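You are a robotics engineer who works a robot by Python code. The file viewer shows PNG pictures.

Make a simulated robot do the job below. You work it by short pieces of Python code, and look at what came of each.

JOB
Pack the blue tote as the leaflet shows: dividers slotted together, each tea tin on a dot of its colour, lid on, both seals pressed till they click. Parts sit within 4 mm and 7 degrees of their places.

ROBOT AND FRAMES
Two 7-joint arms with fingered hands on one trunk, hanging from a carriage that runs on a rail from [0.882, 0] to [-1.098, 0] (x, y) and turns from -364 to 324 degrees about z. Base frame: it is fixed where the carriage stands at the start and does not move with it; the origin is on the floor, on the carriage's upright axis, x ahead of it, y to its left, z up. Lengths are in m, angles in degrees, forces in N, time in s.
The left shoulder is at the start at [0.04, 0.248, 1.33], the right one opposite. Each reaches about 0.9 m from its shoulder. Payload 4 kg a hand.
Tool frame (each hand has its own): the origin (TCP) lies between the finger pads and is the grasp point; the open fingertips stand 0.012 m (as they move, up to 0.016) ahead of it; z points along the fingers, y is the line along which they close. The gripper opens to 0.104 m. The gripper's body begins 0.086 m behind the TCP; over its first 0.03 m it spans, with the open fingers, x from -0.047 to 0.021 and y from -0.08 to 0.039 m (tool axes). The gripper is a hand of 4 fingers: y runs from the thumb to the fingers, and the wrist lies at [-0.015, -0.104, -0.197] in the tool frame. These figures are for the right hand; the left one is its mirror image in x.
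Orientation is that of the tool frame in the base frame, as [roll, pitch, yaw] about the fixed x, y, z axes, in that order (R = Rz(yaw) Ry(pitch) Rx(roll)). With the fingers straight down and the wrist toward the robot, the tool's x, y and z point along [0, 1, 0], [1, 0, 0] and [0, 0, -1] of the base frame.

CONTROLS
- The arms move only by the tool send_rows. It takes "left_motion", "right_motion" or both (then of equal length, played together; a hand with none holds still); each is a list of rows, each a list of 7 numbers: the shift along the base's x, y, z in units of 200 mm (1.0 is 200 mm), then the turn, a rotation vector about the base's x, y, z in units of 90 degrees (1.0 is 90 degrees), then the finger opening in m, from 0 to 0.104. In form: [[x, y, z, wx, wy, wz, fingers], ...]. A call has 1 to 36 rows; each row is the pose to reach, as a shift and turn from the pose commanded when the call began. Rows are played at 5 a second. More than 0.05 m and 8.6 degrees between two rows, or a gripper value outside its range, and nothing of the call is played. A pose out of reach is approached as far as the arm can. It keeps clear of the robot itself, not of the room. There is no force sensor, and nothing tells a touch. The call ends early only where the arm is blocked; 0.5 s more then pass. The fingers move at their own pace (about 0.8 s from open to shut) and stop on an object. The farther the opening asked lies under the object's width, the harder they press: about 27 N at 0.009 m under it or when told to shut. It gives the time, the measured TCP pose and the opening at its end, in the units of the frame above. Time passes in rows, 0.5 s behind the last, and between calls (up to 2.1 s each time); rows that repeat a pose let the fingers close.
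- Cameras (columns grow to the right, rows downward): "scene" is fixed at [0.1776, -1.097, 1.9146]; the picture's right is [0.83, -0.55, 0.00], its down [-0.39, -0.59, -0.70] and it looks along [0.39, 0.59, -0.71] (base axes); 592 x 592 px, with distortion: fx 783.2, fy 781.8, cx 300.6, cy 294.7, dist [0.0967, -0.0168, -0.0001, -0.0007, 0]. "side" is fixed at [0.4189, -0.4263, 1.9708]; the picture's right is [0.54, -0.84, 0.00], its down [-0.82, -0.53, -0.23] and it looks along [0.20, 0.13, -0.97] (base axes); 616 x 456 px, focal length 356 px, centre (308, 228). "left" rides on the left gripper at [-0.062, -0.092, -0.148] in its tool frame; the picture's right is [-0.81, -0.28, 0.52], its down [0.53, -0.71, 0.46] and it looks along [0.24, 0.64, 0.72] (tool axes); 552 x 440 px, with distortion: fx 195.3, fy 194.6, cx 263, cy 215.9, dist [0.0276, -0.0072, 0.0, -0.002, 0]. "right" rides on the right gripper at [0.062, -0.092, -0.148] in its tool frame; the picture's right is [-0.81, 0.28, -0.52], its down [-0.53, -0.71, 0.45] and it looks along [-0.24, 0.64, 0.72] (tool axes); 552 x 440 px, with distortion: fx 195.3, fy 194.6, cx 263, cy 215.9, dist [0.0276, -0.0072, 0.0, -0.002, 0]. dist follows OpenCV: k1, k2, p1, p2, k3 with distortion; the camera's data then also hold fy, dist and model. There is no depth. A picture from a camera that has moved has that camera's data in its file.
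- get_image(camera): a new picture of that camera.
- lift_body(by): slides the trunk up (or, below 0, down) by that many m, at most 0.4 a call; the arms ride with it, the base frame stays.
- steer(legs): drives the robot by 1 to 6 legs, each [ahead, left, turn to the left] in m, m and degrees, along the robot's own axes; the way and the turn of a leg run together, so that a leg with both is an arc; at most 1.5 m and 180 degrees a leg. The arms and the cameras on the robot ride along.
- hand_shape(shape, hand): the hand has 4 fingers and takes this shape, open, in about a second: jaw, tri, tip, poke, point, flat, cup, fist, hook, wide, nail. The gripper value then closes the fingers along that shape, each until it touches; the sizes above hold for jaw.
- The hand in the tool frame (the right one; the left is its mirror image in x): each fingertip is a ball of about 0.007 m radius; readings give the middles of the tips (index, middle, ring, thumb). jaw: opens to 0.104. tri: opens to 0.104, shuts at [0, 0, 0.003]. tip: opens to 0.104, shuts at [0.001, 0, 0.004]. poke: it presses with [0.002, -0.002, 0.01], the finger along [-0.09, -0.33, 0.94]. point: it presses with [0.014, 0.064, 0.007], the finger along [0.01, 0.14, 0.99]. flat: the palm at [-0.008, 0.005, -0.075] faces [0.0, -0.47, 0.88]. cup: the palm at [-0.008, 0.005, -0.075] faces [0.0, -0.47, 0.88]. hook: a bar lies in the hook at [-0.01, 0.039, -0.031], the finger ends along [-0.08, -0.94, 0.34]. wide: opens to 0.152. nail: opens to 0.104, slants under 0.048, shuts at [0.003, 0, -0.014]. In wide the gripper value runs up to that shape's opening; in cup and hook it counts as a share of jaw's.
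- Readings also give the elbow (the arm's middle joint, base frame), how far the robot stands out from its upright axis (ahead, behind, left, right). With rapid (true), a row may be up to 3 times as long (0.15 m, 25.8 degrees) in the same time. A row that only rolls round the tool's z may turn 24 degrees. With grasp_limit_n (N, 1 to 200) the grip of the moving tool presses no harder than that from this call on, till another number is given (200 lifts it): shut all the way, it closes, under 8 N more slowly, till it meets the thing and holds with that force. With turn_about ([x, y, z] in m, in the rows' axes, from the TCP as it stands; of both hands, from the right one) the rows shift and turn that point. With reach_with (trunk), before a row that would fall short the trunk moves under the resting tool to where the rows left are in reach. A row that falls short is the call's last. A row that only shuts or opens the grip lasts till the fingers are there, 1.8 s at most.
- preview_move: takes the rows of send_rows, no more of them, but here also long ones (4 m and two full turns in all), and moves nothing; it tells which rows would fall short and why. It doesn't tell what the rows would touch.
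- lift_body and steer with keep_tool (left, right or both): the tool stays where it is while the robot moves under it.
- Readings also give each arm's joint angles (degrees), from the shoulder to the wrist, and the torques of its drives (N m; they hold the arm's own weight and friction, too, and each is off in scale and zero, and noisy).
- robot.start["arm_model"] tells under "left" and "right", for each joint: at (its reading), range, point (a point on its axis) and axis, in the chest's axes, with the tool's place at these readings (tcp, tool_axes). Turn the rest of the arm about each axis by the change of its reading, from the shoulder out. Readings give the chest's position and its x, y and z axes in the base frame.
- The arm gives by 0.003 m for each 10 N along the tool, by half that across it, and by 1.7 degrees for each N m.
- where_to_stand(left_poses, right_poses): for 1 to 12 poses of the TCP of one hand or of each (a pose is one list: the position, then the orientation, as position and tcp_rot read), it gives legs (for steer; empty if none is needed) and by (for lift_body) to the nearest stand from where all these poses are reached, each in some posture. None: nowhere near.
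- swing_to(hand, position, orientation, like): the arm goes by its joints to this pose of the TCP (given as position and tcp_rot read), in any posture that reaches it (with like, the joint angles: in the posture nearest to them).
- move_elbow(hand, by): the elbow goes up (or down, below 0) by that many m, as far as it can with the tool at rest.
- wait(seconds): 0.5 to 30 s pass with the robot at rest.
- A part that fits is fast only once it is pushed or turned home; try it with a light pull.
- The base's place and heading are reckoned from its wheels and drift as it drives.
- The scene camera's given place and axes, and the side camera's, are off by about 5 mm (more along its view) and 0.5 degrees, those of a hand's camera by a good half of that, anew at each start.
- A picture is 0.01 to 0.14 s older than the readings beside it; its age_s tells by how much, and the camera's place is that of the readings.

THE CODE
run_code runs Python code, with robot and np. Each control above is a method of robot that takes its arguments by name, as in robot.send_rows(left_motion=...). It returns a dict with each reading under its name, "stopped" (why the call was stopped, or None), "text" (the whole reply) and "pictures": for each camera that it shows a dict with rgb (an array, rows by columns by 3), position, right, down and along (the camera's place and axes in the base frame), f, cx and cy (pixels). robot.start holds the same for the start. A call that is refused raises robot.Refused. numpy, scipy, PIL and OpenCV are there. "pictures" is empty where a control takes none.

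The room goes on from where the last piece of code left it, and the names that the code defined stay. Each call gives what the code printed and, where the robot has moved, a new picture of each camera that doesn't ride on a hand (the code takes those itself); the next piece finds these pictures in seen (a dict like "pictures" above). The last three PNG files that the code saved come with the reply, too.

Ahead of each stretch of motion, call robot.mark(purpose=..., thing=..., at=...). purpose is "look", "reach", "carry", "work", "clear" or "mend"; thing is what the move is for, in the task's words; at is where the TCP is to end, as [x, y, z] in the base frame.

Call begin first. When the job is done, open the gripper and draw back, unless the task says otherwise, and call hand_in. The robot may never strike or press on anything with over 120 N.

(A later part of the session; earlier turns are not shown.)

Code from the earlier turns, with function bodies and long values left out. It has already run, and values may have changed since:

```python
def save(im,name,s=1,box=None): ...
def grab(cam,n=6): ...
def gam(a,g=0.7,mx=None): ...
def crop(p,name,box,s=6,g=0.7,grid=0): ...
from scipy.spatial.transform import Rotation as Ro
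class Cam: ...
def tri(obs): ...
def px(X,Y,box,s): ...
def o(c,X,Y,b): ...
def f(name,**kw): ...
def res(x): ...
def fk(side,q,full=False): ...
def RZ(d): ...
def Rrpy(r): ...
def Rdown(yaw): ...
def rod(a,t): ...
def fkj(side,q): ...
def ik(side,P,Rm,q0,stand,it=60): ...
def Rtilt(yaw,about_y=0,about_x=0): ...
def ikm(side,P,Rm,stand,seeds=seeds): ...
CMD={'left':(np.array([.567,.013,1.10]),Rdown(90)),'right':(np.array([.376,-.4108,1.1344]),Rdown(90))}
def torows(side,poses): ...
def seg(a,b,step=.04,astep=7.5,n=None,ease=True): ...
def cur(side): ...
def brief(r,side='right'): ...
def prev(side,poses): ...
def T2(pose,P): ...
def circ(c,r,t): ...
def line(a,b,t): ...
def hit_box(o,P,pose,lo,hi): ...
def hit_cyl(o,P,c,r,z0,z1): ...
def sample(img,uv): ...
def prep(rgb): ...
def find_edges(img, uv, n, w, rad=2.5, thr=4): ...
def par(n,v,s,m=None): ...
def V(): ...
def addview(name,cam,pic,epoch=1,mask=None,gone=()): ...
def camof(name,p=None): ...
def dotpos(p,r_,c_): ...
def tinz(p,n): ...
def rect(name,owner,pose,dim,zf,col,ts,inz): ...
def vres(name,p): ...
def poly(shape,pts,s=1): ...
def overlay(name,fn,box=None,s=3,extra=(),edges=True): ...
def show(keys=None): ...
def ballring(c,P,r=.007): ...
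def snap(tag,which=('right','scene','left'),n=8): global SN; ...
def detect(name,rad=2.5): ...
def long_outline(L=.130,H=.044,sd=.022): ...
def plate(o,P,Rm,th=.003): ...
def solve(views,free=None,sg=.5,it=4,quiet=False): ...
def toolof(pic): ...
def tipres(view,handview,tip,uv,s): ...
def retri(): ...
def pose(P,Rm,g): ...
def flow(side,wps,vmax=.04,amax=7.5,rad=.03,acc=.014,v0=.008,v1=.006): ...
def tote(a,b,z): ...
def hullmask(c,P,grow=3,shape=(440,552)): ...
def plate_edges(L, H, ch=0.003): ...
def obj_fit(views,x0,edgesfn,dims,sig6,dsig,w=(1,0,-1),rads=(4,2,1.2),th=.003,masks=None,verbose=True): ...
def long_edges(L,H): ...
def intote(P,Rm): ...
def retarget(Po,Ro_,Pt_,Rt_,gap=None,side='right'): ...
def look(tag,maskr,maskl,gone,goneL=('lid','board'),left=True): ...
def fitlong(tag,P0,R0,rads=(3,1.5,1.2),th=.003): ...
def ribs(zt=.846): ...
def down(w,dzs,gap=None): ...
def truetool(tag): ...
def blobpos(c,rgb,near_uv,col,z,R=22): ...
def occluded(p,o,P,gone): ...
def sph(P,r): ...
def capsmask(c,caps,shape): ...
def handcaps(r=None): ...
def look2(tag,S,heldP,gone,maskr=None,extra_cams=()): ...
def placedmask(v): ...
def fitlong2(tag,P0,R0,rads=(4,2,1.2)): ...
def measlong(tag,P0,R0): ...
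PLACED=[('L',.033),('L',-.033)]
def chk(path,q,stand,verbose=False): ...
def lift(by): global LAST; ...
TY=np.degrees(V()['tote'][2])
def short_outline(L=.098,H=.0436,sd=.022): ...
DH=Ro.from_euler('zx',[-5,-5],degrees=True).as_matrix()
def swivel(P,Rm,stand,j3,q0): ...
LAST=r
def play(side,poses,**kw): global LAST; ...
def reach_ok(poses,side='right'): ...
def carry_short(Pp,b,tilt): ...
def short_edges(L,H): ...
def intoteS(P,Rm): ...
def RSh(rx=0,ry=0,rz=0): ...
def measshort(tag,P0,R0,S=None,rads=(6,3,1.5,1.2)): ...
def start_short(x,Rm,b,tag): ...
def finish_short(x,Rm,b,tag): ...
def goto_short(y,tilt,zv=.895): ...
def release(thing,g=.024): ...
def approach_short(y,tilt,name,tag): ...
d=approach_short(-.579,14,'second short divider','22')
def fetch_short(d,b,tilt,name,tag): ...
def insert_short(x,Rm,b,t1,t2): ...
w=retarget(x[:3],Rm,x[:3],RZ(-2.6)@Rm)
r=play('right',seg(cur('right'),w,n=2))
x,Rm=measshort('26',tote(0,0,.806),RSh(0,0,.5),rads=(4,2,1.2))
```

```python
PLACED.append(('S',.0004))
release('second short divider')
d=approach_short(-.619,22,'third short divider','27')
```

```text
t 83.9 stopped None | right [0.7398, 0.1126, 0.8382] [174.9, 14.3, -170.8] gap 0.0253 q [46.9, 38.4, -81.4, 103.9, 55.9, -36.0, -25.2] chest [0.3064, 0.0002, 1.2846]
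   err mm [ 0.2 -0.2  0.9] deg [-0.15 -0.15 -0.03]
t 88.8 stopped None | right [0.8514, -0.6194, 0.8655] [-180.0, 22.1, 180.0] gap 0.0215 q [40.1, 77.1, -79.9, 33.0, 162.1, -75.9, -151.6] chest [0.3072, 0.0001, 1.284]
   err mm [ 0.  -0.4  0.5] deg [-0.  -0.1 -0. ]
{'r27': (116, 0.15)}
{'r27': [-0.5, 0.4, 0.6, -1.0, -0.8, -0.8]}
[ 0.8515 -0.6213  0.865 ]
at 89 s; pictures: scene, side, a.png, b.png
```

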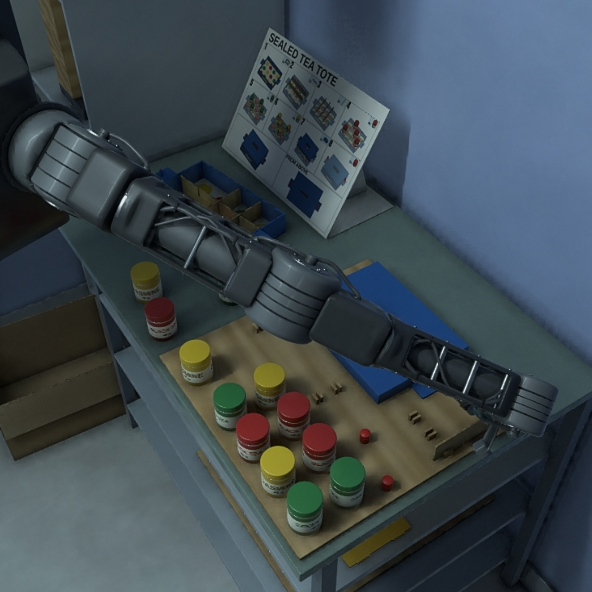

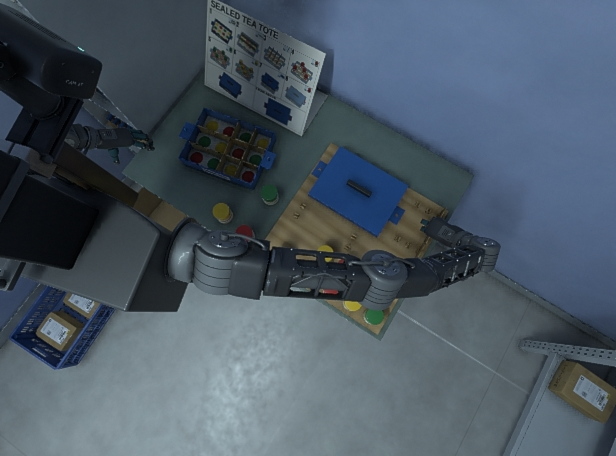

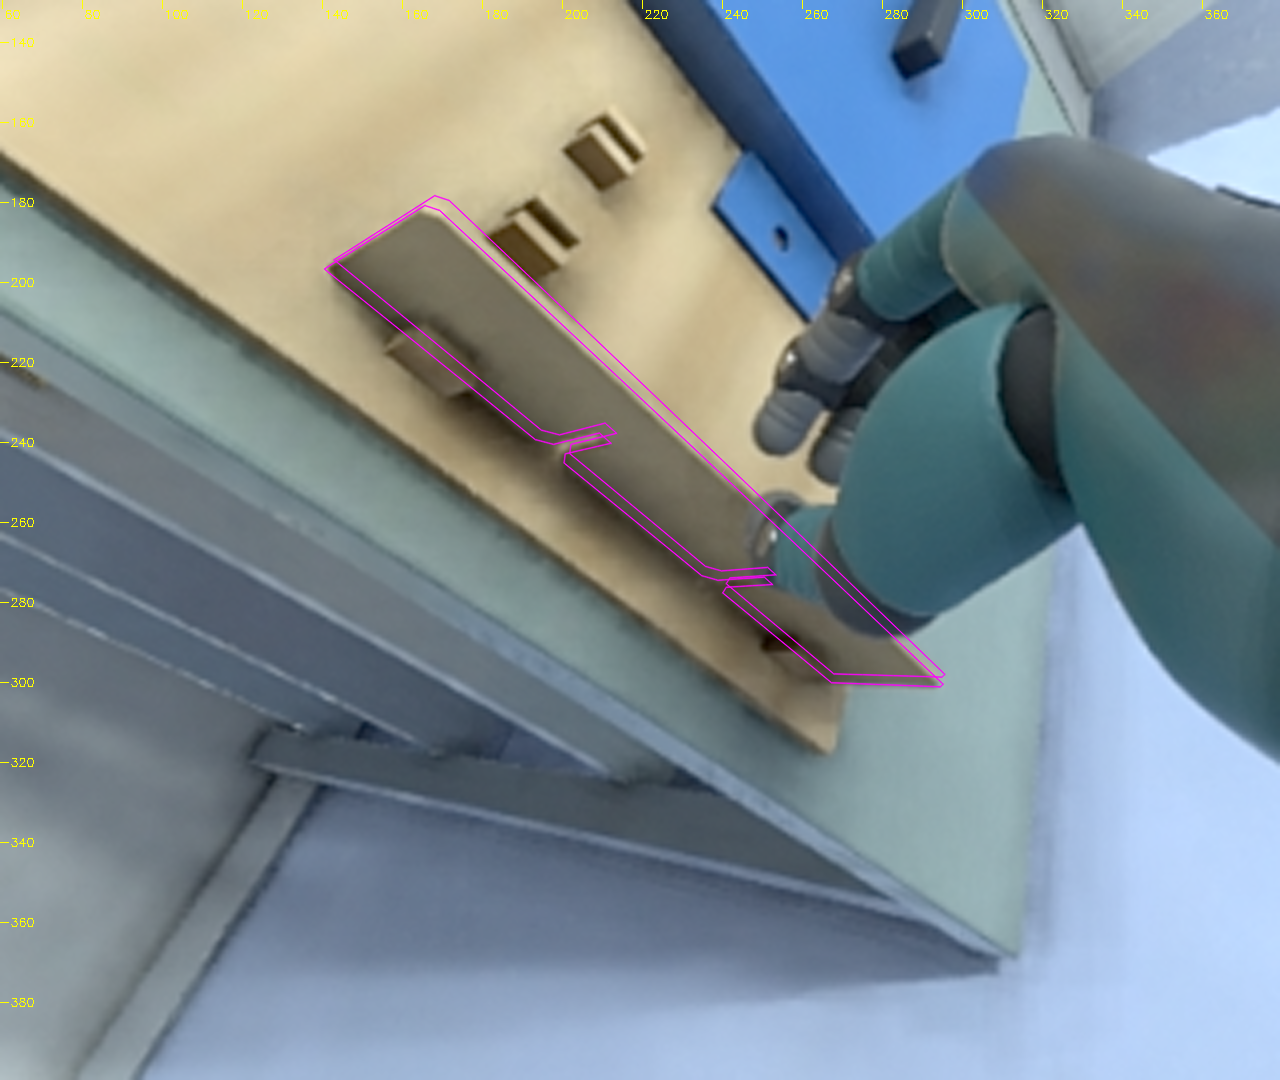

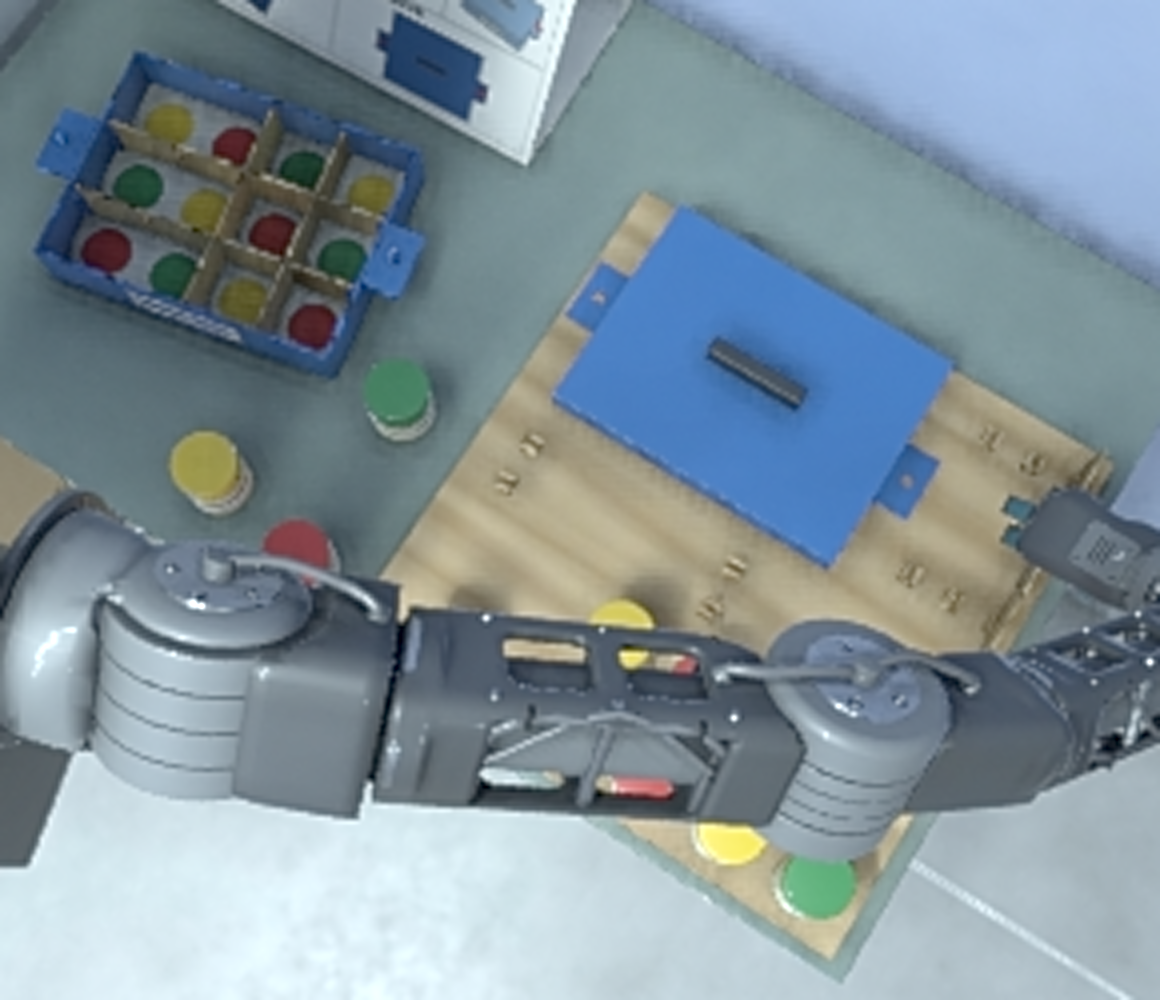

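```python
assert reach_ok(d)
DH=Ro.from_euler('zx',[-3,-5],degrees=True).as_matrix()
x,Rm=fetch_short(d,.066,22,'third short divider','28')
```

```text
t 91.4 stopped None | right [0.851, -0.6199, 0.8422] [-180.0, 21.9, 180.0] gap 0.0001 q [38.7, 71.5, -79.2, 24.7, 162.4, -78.1, -153.9] chest [0.3071, 0.0001, 1.2839]
   err mm [-0.4 -0.9  1.2] deg [-0.   0.1 -0. ]
[[0.0007, 0.0048, 0.0042], [-0.0121, 0.0053, 0.0037], [-0.0251, -0.0069, -0.061], [-0.0038, -0.0073, 0.0016]]
t 97.5 stopped None | right [0.7253, 0.1811, 0.8987] [176.4, 22.2, -165.7] gap 0.0 q [38.9, 26.4, -67.0, 107.1, 43.7, -52.4, -28.9] chest [0.3071, 0.0002, 1.2836]
   err mm [-1.4  0.5 -1.3] deg [-0.17 -0.01  0.07]
[[0.0088, 0.0025, 0.0044], [-0.0097, 0.0048, 0.0038], [-0.0249, -0.0038, -0.0666], [-0.0017, -0.0084, 0.0027]]
{'r28': (133, 0.11), 'l28': (164, 0.12)}
{'r28': [-0.4, 1.1, -0.7, -1.0, 0.5, -0.1], 'l28': [-0.4, -0.1, 0.2, 0.4, -0.1, -0.1]}
edges [('r28', 0, 10, 0.07), ('r28', 1, 10, 0.04), ('r28', 2, 14, -0.03), ('r28', 3, 7, -0.01), ('r28', 4, 3, 0.02), ('l28', 1, 10, 0.15), ('l28', 2, 11, 0.02), ('l28', 3, 12, -0.1), ('l28', 4, 3, 0.07)]
sd [0.1  0.16 0.16 4.25 3.01 1.49 0.08 0.14] dims [97.5241 43.6773]
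in tote (array([0.0008, 0.0653, 0.8678]), array([-6.1943,  1.9136,  8.4554]))
ends [array([-95.6,  51. , 871.1]), array([ 97.2,  79.6, 864.6])]
at 98 s; pictures: scene, side, a.png, c.png
```

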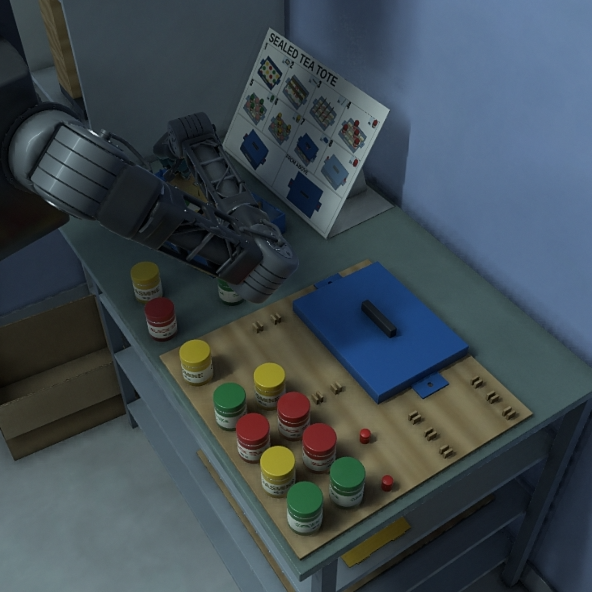

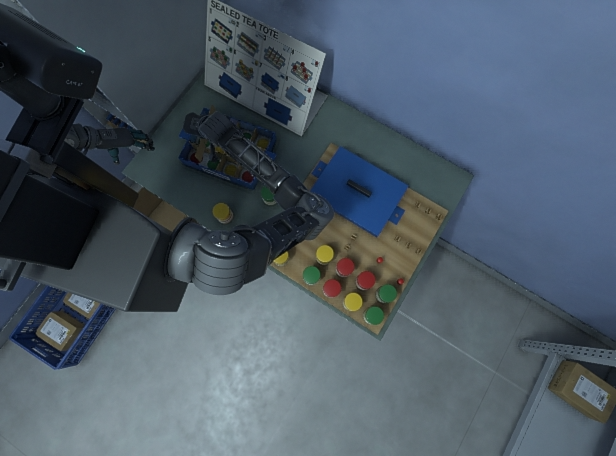

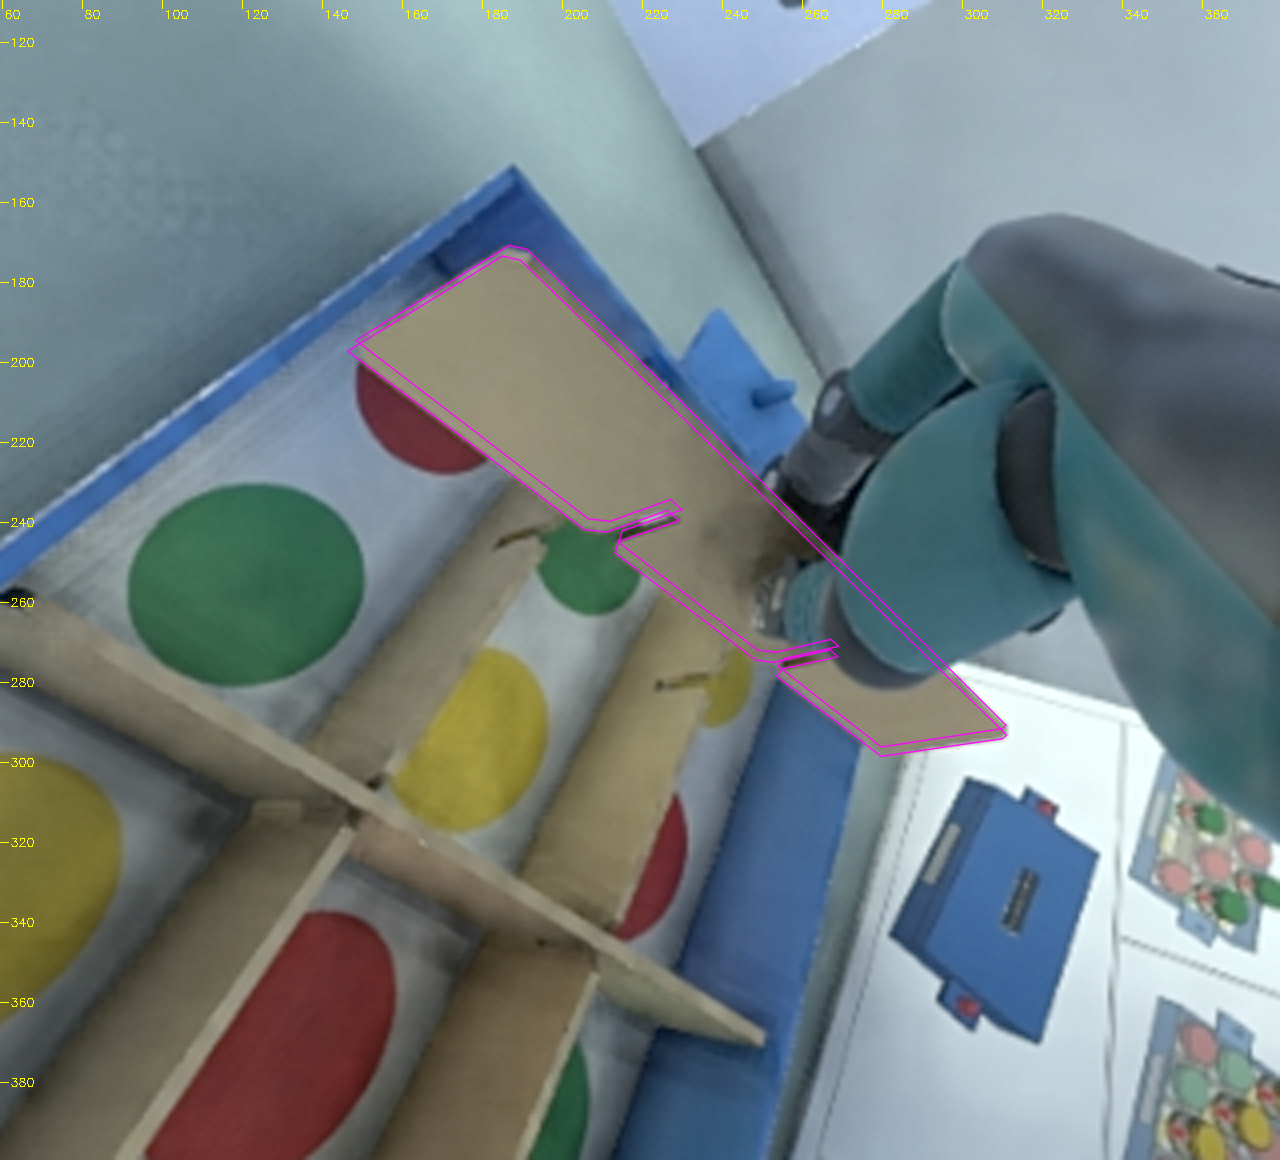

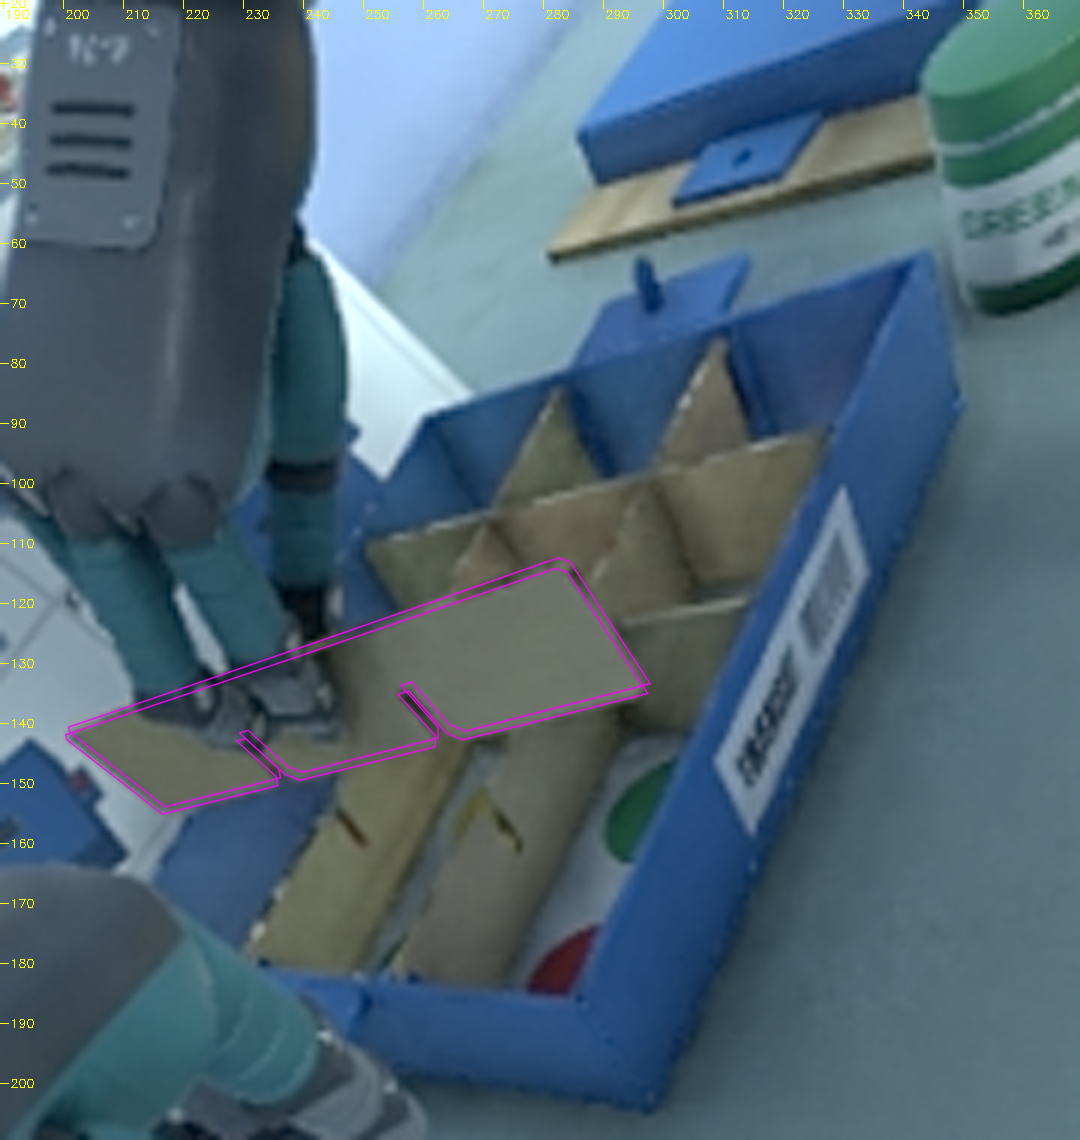

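```python
def start_short(x,Rm,b,tag):
    wA=retarget(x[:3],Rm,tote(0,b,.859),RSh()); wB=retarget(x[:3],Rm,tote(0,b,.841),RSh())
    path=seg(cur('right'),wA,n=4)+seg(wA,wB,n=4); assert reach_ok(path)
    play('right',path)
    return measshort(tag,tote(0,b,.841),RSh(),rads=(5,3,1.5,1.2))
x,Rm=insert_short(x,Rm,.0662,'29','30'); print(LAST['right_fingertips'])
```

```text
t 99.6 stopped None | right [0.7254, 0.1785, 0.873] [169.4, 23.4, -177.0] gap 0.0 q [30.0, 27.4, -64.5, 107.7, 30.6, -44.3, -20.1] chest [0.3072, 0.0002, 1.2836]
   err mm [-0.5  0.5 -0.4] deg [-0.1  -0.07  0.04]
{'r29': (117, 0.12), 'l29': (122, 0.11)}
{'r29': [-0.4, -0.4, 0.1, -0.5, 0.9, 0.1], 'l29': [-0.5, 0.0, 0.2, 0.2, 0.1, -0.2]}
edges [('r29', 0, 10, 0.04), ('r29', 1, 10, 0.01), ('r29', 2, 9, -0.08), ('r29', 3, 10, -0.03), ('l29', 0, 4, -0.15), ('l29', 1, 10, 0.12), ('l29', 3, 8, -0.09), ('l29', 5, 4, -0.04)]
sd [0.11 0.14 0.15 5.23 4.06 1.26 0.08 0.17] dims [97.5694 43.7194]
in tote (array([-0.    ,  0.0679,  0.8413]), array([ 2.7818, -0.934 , -4.6417]))
ends [array([-97.2,  75.8, 839.7]), array([ 97.2,  60. , 842.9])]
in line False
[[0.0067, 0.0039, 0.0041], [-0.0065, 0.0056, 0.0033], [-0.0249, -0.0038, -0.0666], [-0.0001, -0.007, 0.0023]]
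at 100 s; pictures: scene, side, a.png, c.png
```

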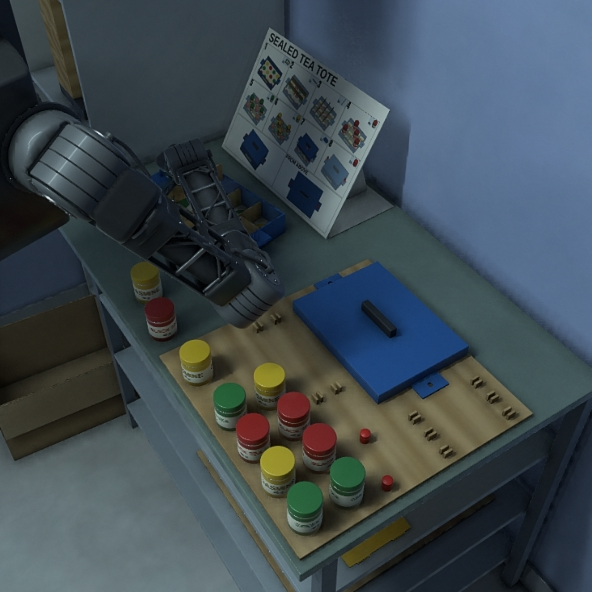

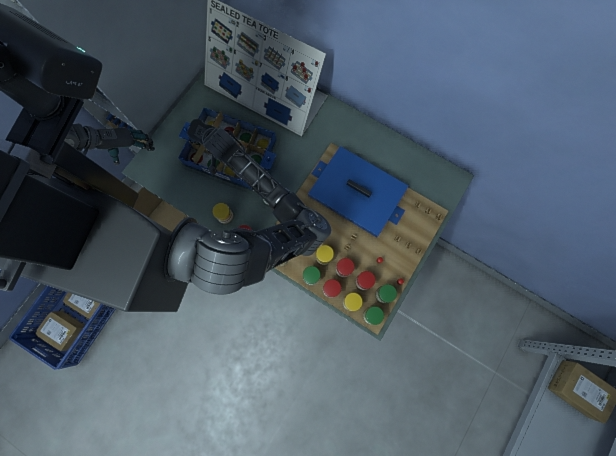

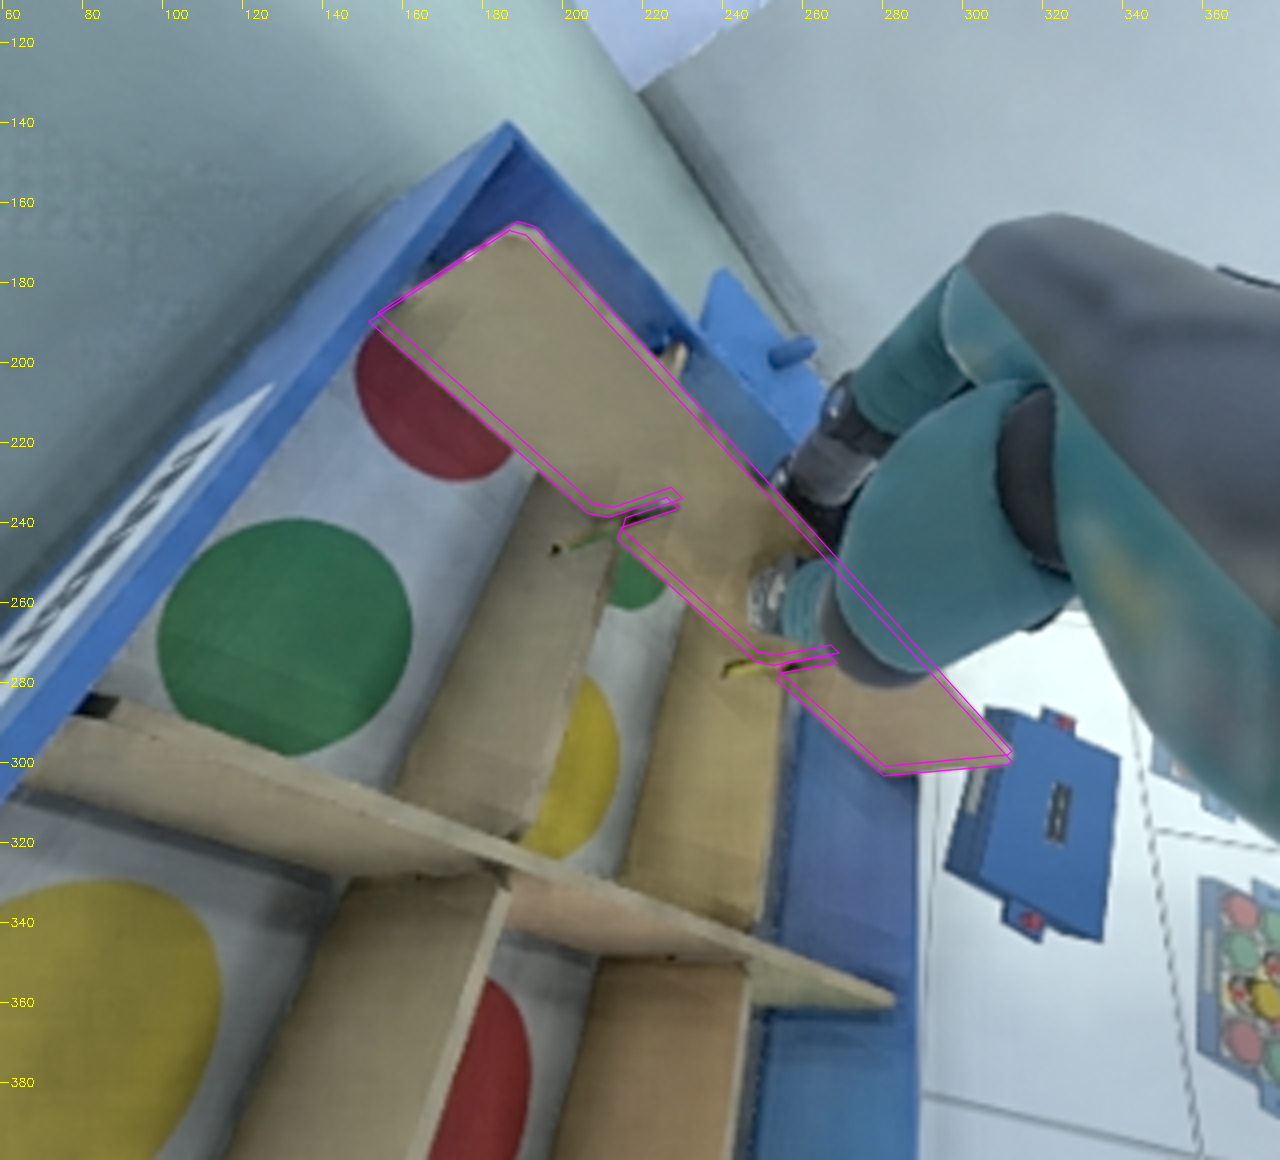

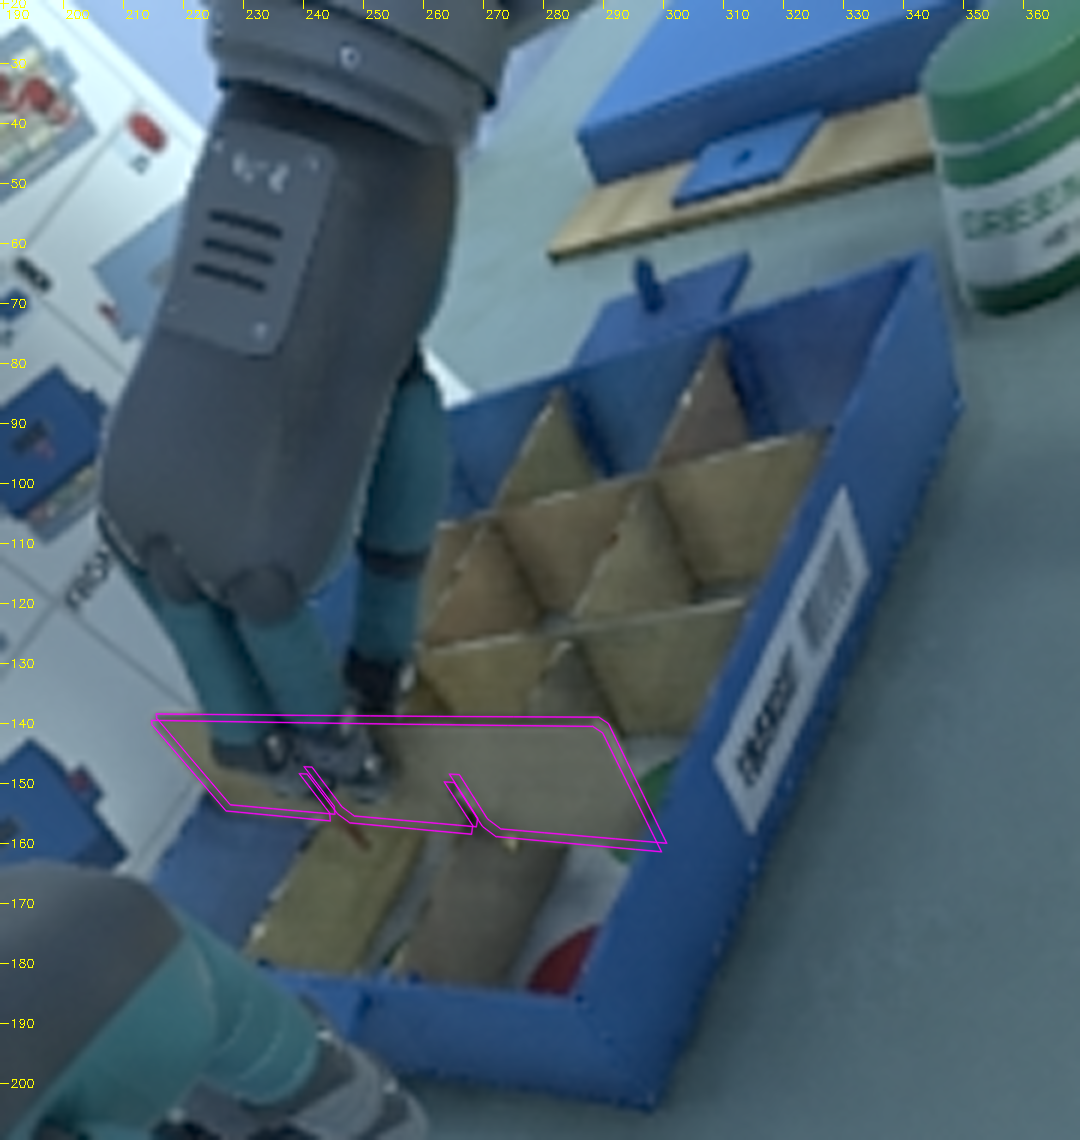

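```python
w=retarget(x[:3],Rm,tote(0,.0662,.835),RSh())
play('right',seg(cur('right'),w,n=3))
x,Rm=measshort('30',tote(0,.0662,.835),RSh(),rads=(5,3,1.5,1.2)); print(LAST['right_fingertips'])
p_,e_=intoteS(x[:3],Rm)
if abs(p_[0])<.002 and abs(p_[1]-.0662)<.002 and abs(e_).max()<2.2:
    wA=retarget(x[:3],Rm,tote(0,.0662,.830),RSh()); wB=retarget(x[:3],Rm,tote(0,.0662,.8052),RSh())
    play('right',[wA]+[seg(wA,wB,n=100)[i] for i in(14,32,55,75,90,99)])
    x,Rm=measshort('31',tote(0,.0662,.806),RSh(),rads=(4,2,1.2)); print(LAST['right_fingertips'])
    overlay('r31','b.png',(40,90,380,420),3.5,edges=False)
```

```text
t 100.5 stopped None | right [0.7265, 0.1769, 0.8675] [172.4, 22.9, -171.5] gap 0.0 q [33.8, 27.6, -66.9, 105.5, 37.7, -44.9, -25.7] chest [0.3073, 0.0002, 1.2836]
   err mm [-0.1 -0.9  0.4] deg [ 0.02 -0.33 -0.25]
{'r30': (107, 0.13), 'l30': (129, 0.15)}
{'r30': [-0.5, -0.3, 0.4, -0.3, 0.8, 0.1], 'l30': [-0.3, -0.0, 0.3, 0.3, 0.2, -0.1]}
edges [('r30', 0, 10, -0.01), ('r30', 1, 10, -0.02), ('r30', 2, 12, 0.01), ('r30', 3, 8, -0.02), ('r30', 4, 2, 0.03), ('l30', 1, 8, 0.02), ('l30', 3, 7, -0.04), ('l30', 5, 5, 0.0)]
sd [0.11 0.13 0.15 5.37 4.2  1.37 0.08 0.17] dims [97.5942 43.6023]
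in tote (array([0.0007, 0.0653, 0.835 ]), array([ 1.2314, -0.0432, -4.5391]))
ends [array([-96.6,  73. , 834.9]), array([ 98. ,  57.6, 835. ])]
[[0.0067, 0.0039, 0.0041], [-0.0081, 0.0045, 0.0031], [-0.0249, -0.0038, -0.0666], [0.0, -0.0075, 0.0019]]
at 101 s; pictures: scene, side, a.png, c.png
```

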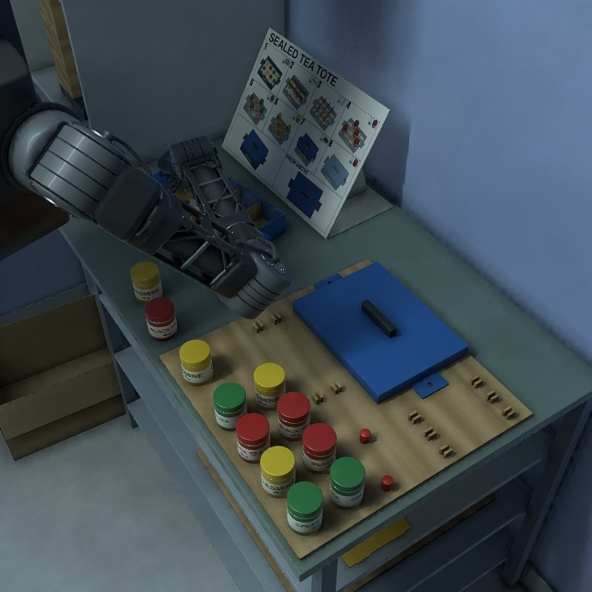

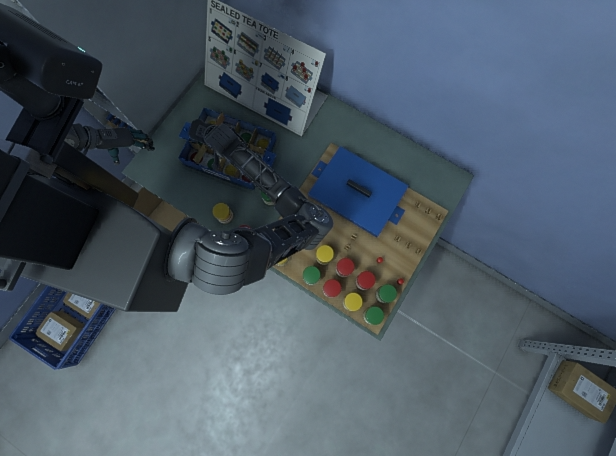

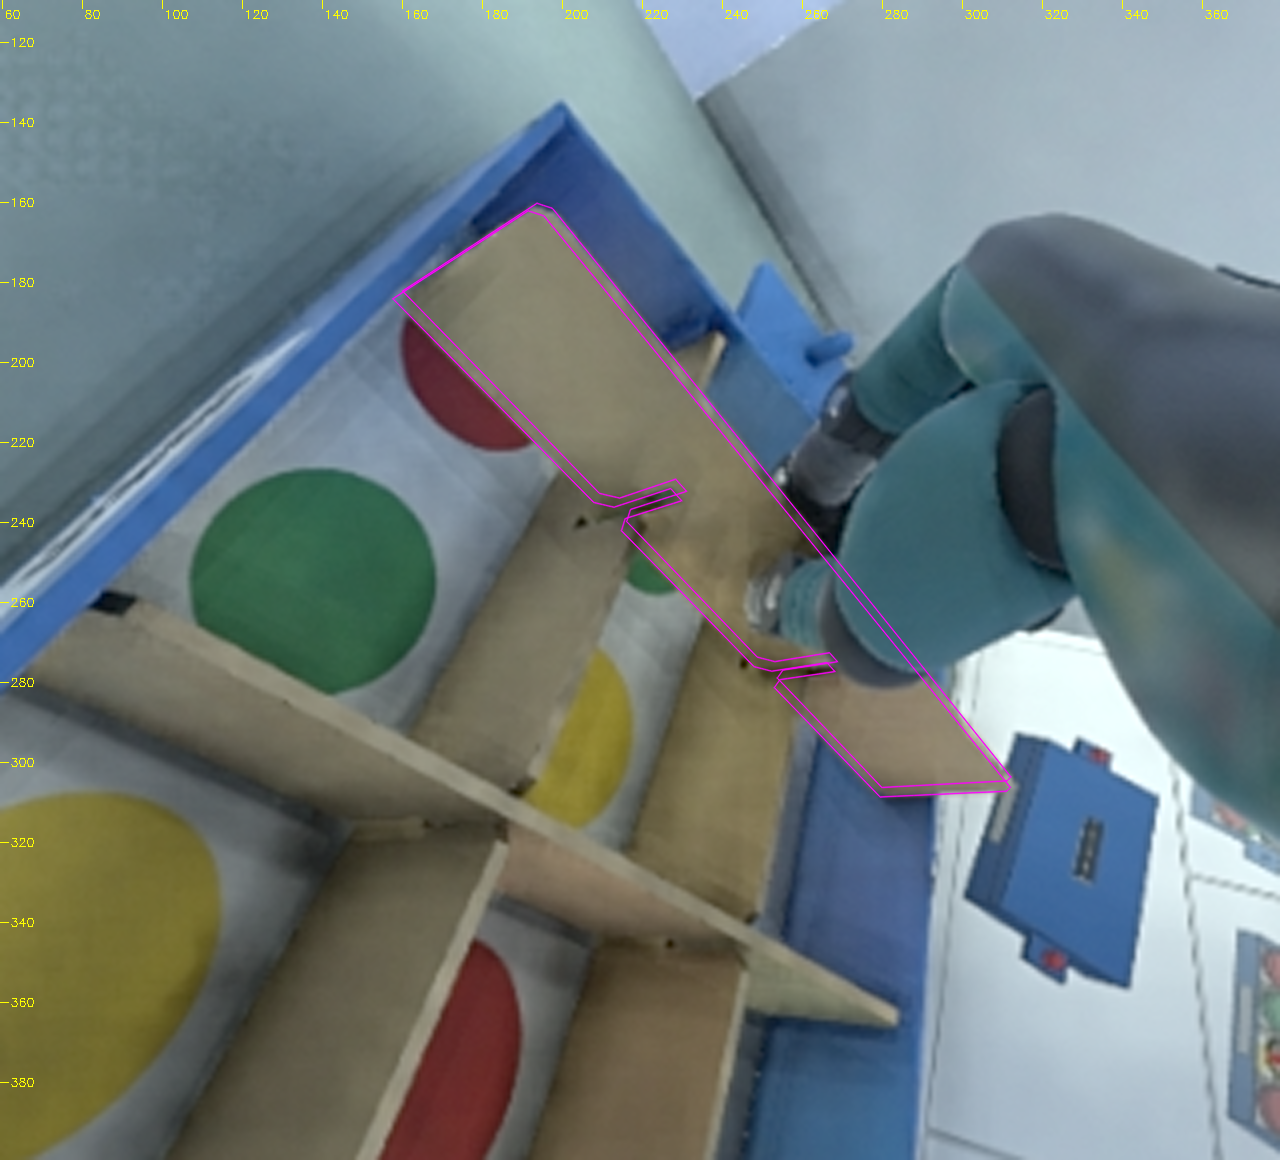

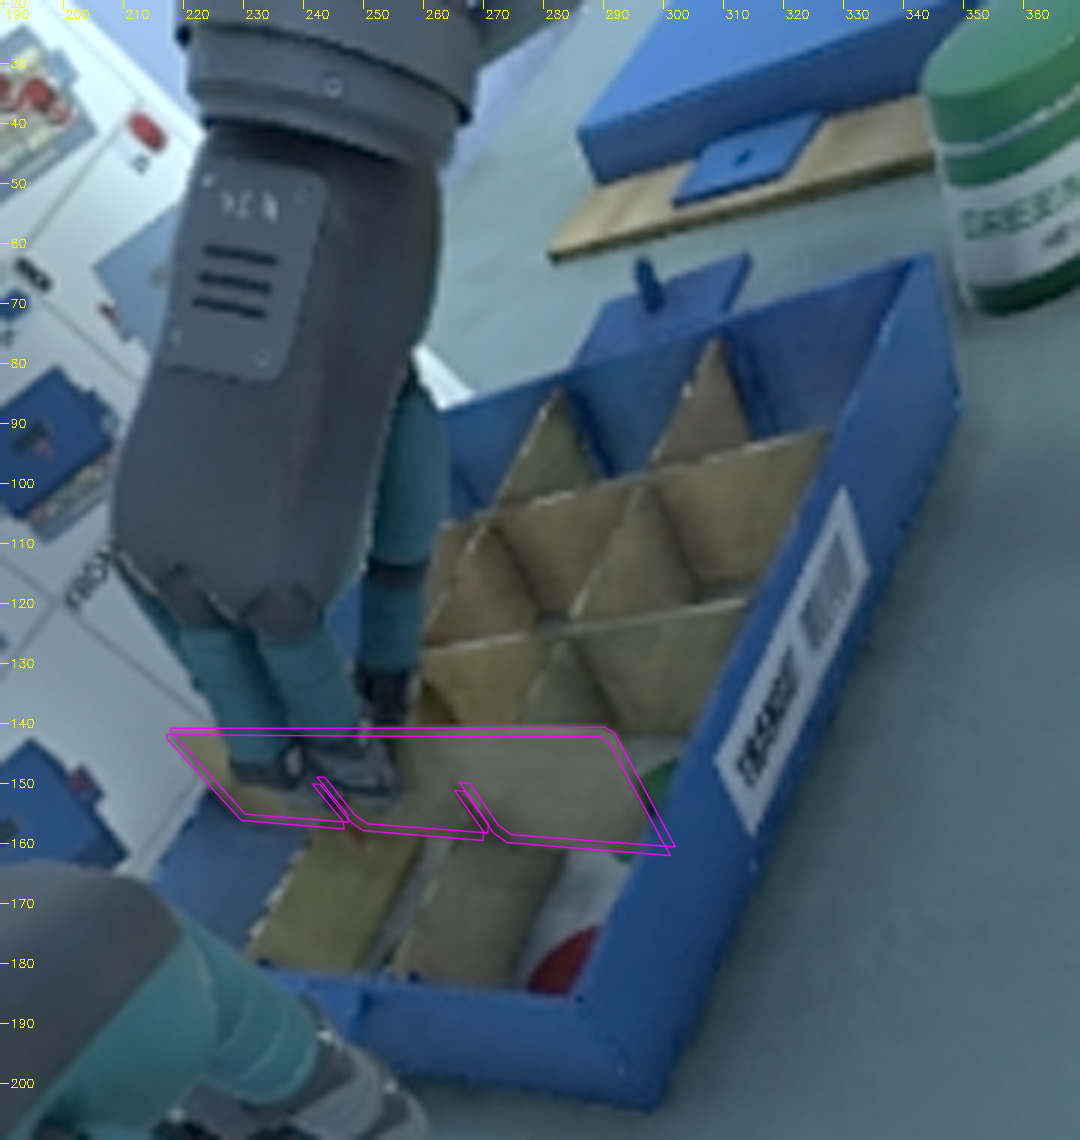

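```python
w=retarget(x[:3],Rm,tote(-.0002,.0662,.8355),RSh(0.3,0,-.8))
play('right',seg(cur('right'),w,n=3))
x,Rm=measshort('31',tote(0,.0662,.835),RSh(0,0,-1.5),rads=(5,3,1.5,1.2)); print(LAST['right_fingertips'])
```

```text
t 101.6 stopped None | right [0.7265, 0.1783, 0.8676] [173.3, 22.7, -167.2] gap 0.0 q [36.3, 27.8, -68.5, 104.4, 43.3, -44.6, -30.9] chest [0.3071, 0.0001, 1.2836]
   err mm [ 1.  -0.6 -0. ] deg [ 0.11 -0.18 -0.03]
{'r31': (97, 0.12), 'l31': (132, 0.14)}
{'r31': [0.2, -0.3, -0.0, -0.4, 0.8, -0.0], 'l31': [-0.4, -0.1, 0.3, 0.3, 0.1, -0.1]}
edges [('r31', 0, 10, 0.02), ('r31', 1, 10, -0.02), ('r31', 2, 12, -0.02), ('r31', 3, 9, -0.01), ('r31', 4, 2, -0.04), ('r31', 5, 3, -0.03), ('l31', 0, 3, -0.09), ('l31', 1, 10, 0.15), ('l31', 3, 6, -0.14), ('l31', 5, 5, -0.01)]
sd [0.1  0.12 0.14 4.94 3.71 1.26 0.08 0.17] dims [97.5882 43.6613]
in tote (array([-0.0001,  0.0672,  0.8355]), array([ 0.611 , -0.1252, -0.6889]))
ends [array([-97.7,  68.4, 835.3]), array([ 97.5,  66. , 835.7])]
[[0.007, 0.0042, 0.0043], [-0.0081, 0.0045, 0.0031], [-0.0249, -0.0038, -0.0666], [0.0, -0.0075, 0.0019]]
at 102 s; pictures: scene, side, a.png, c.png
```

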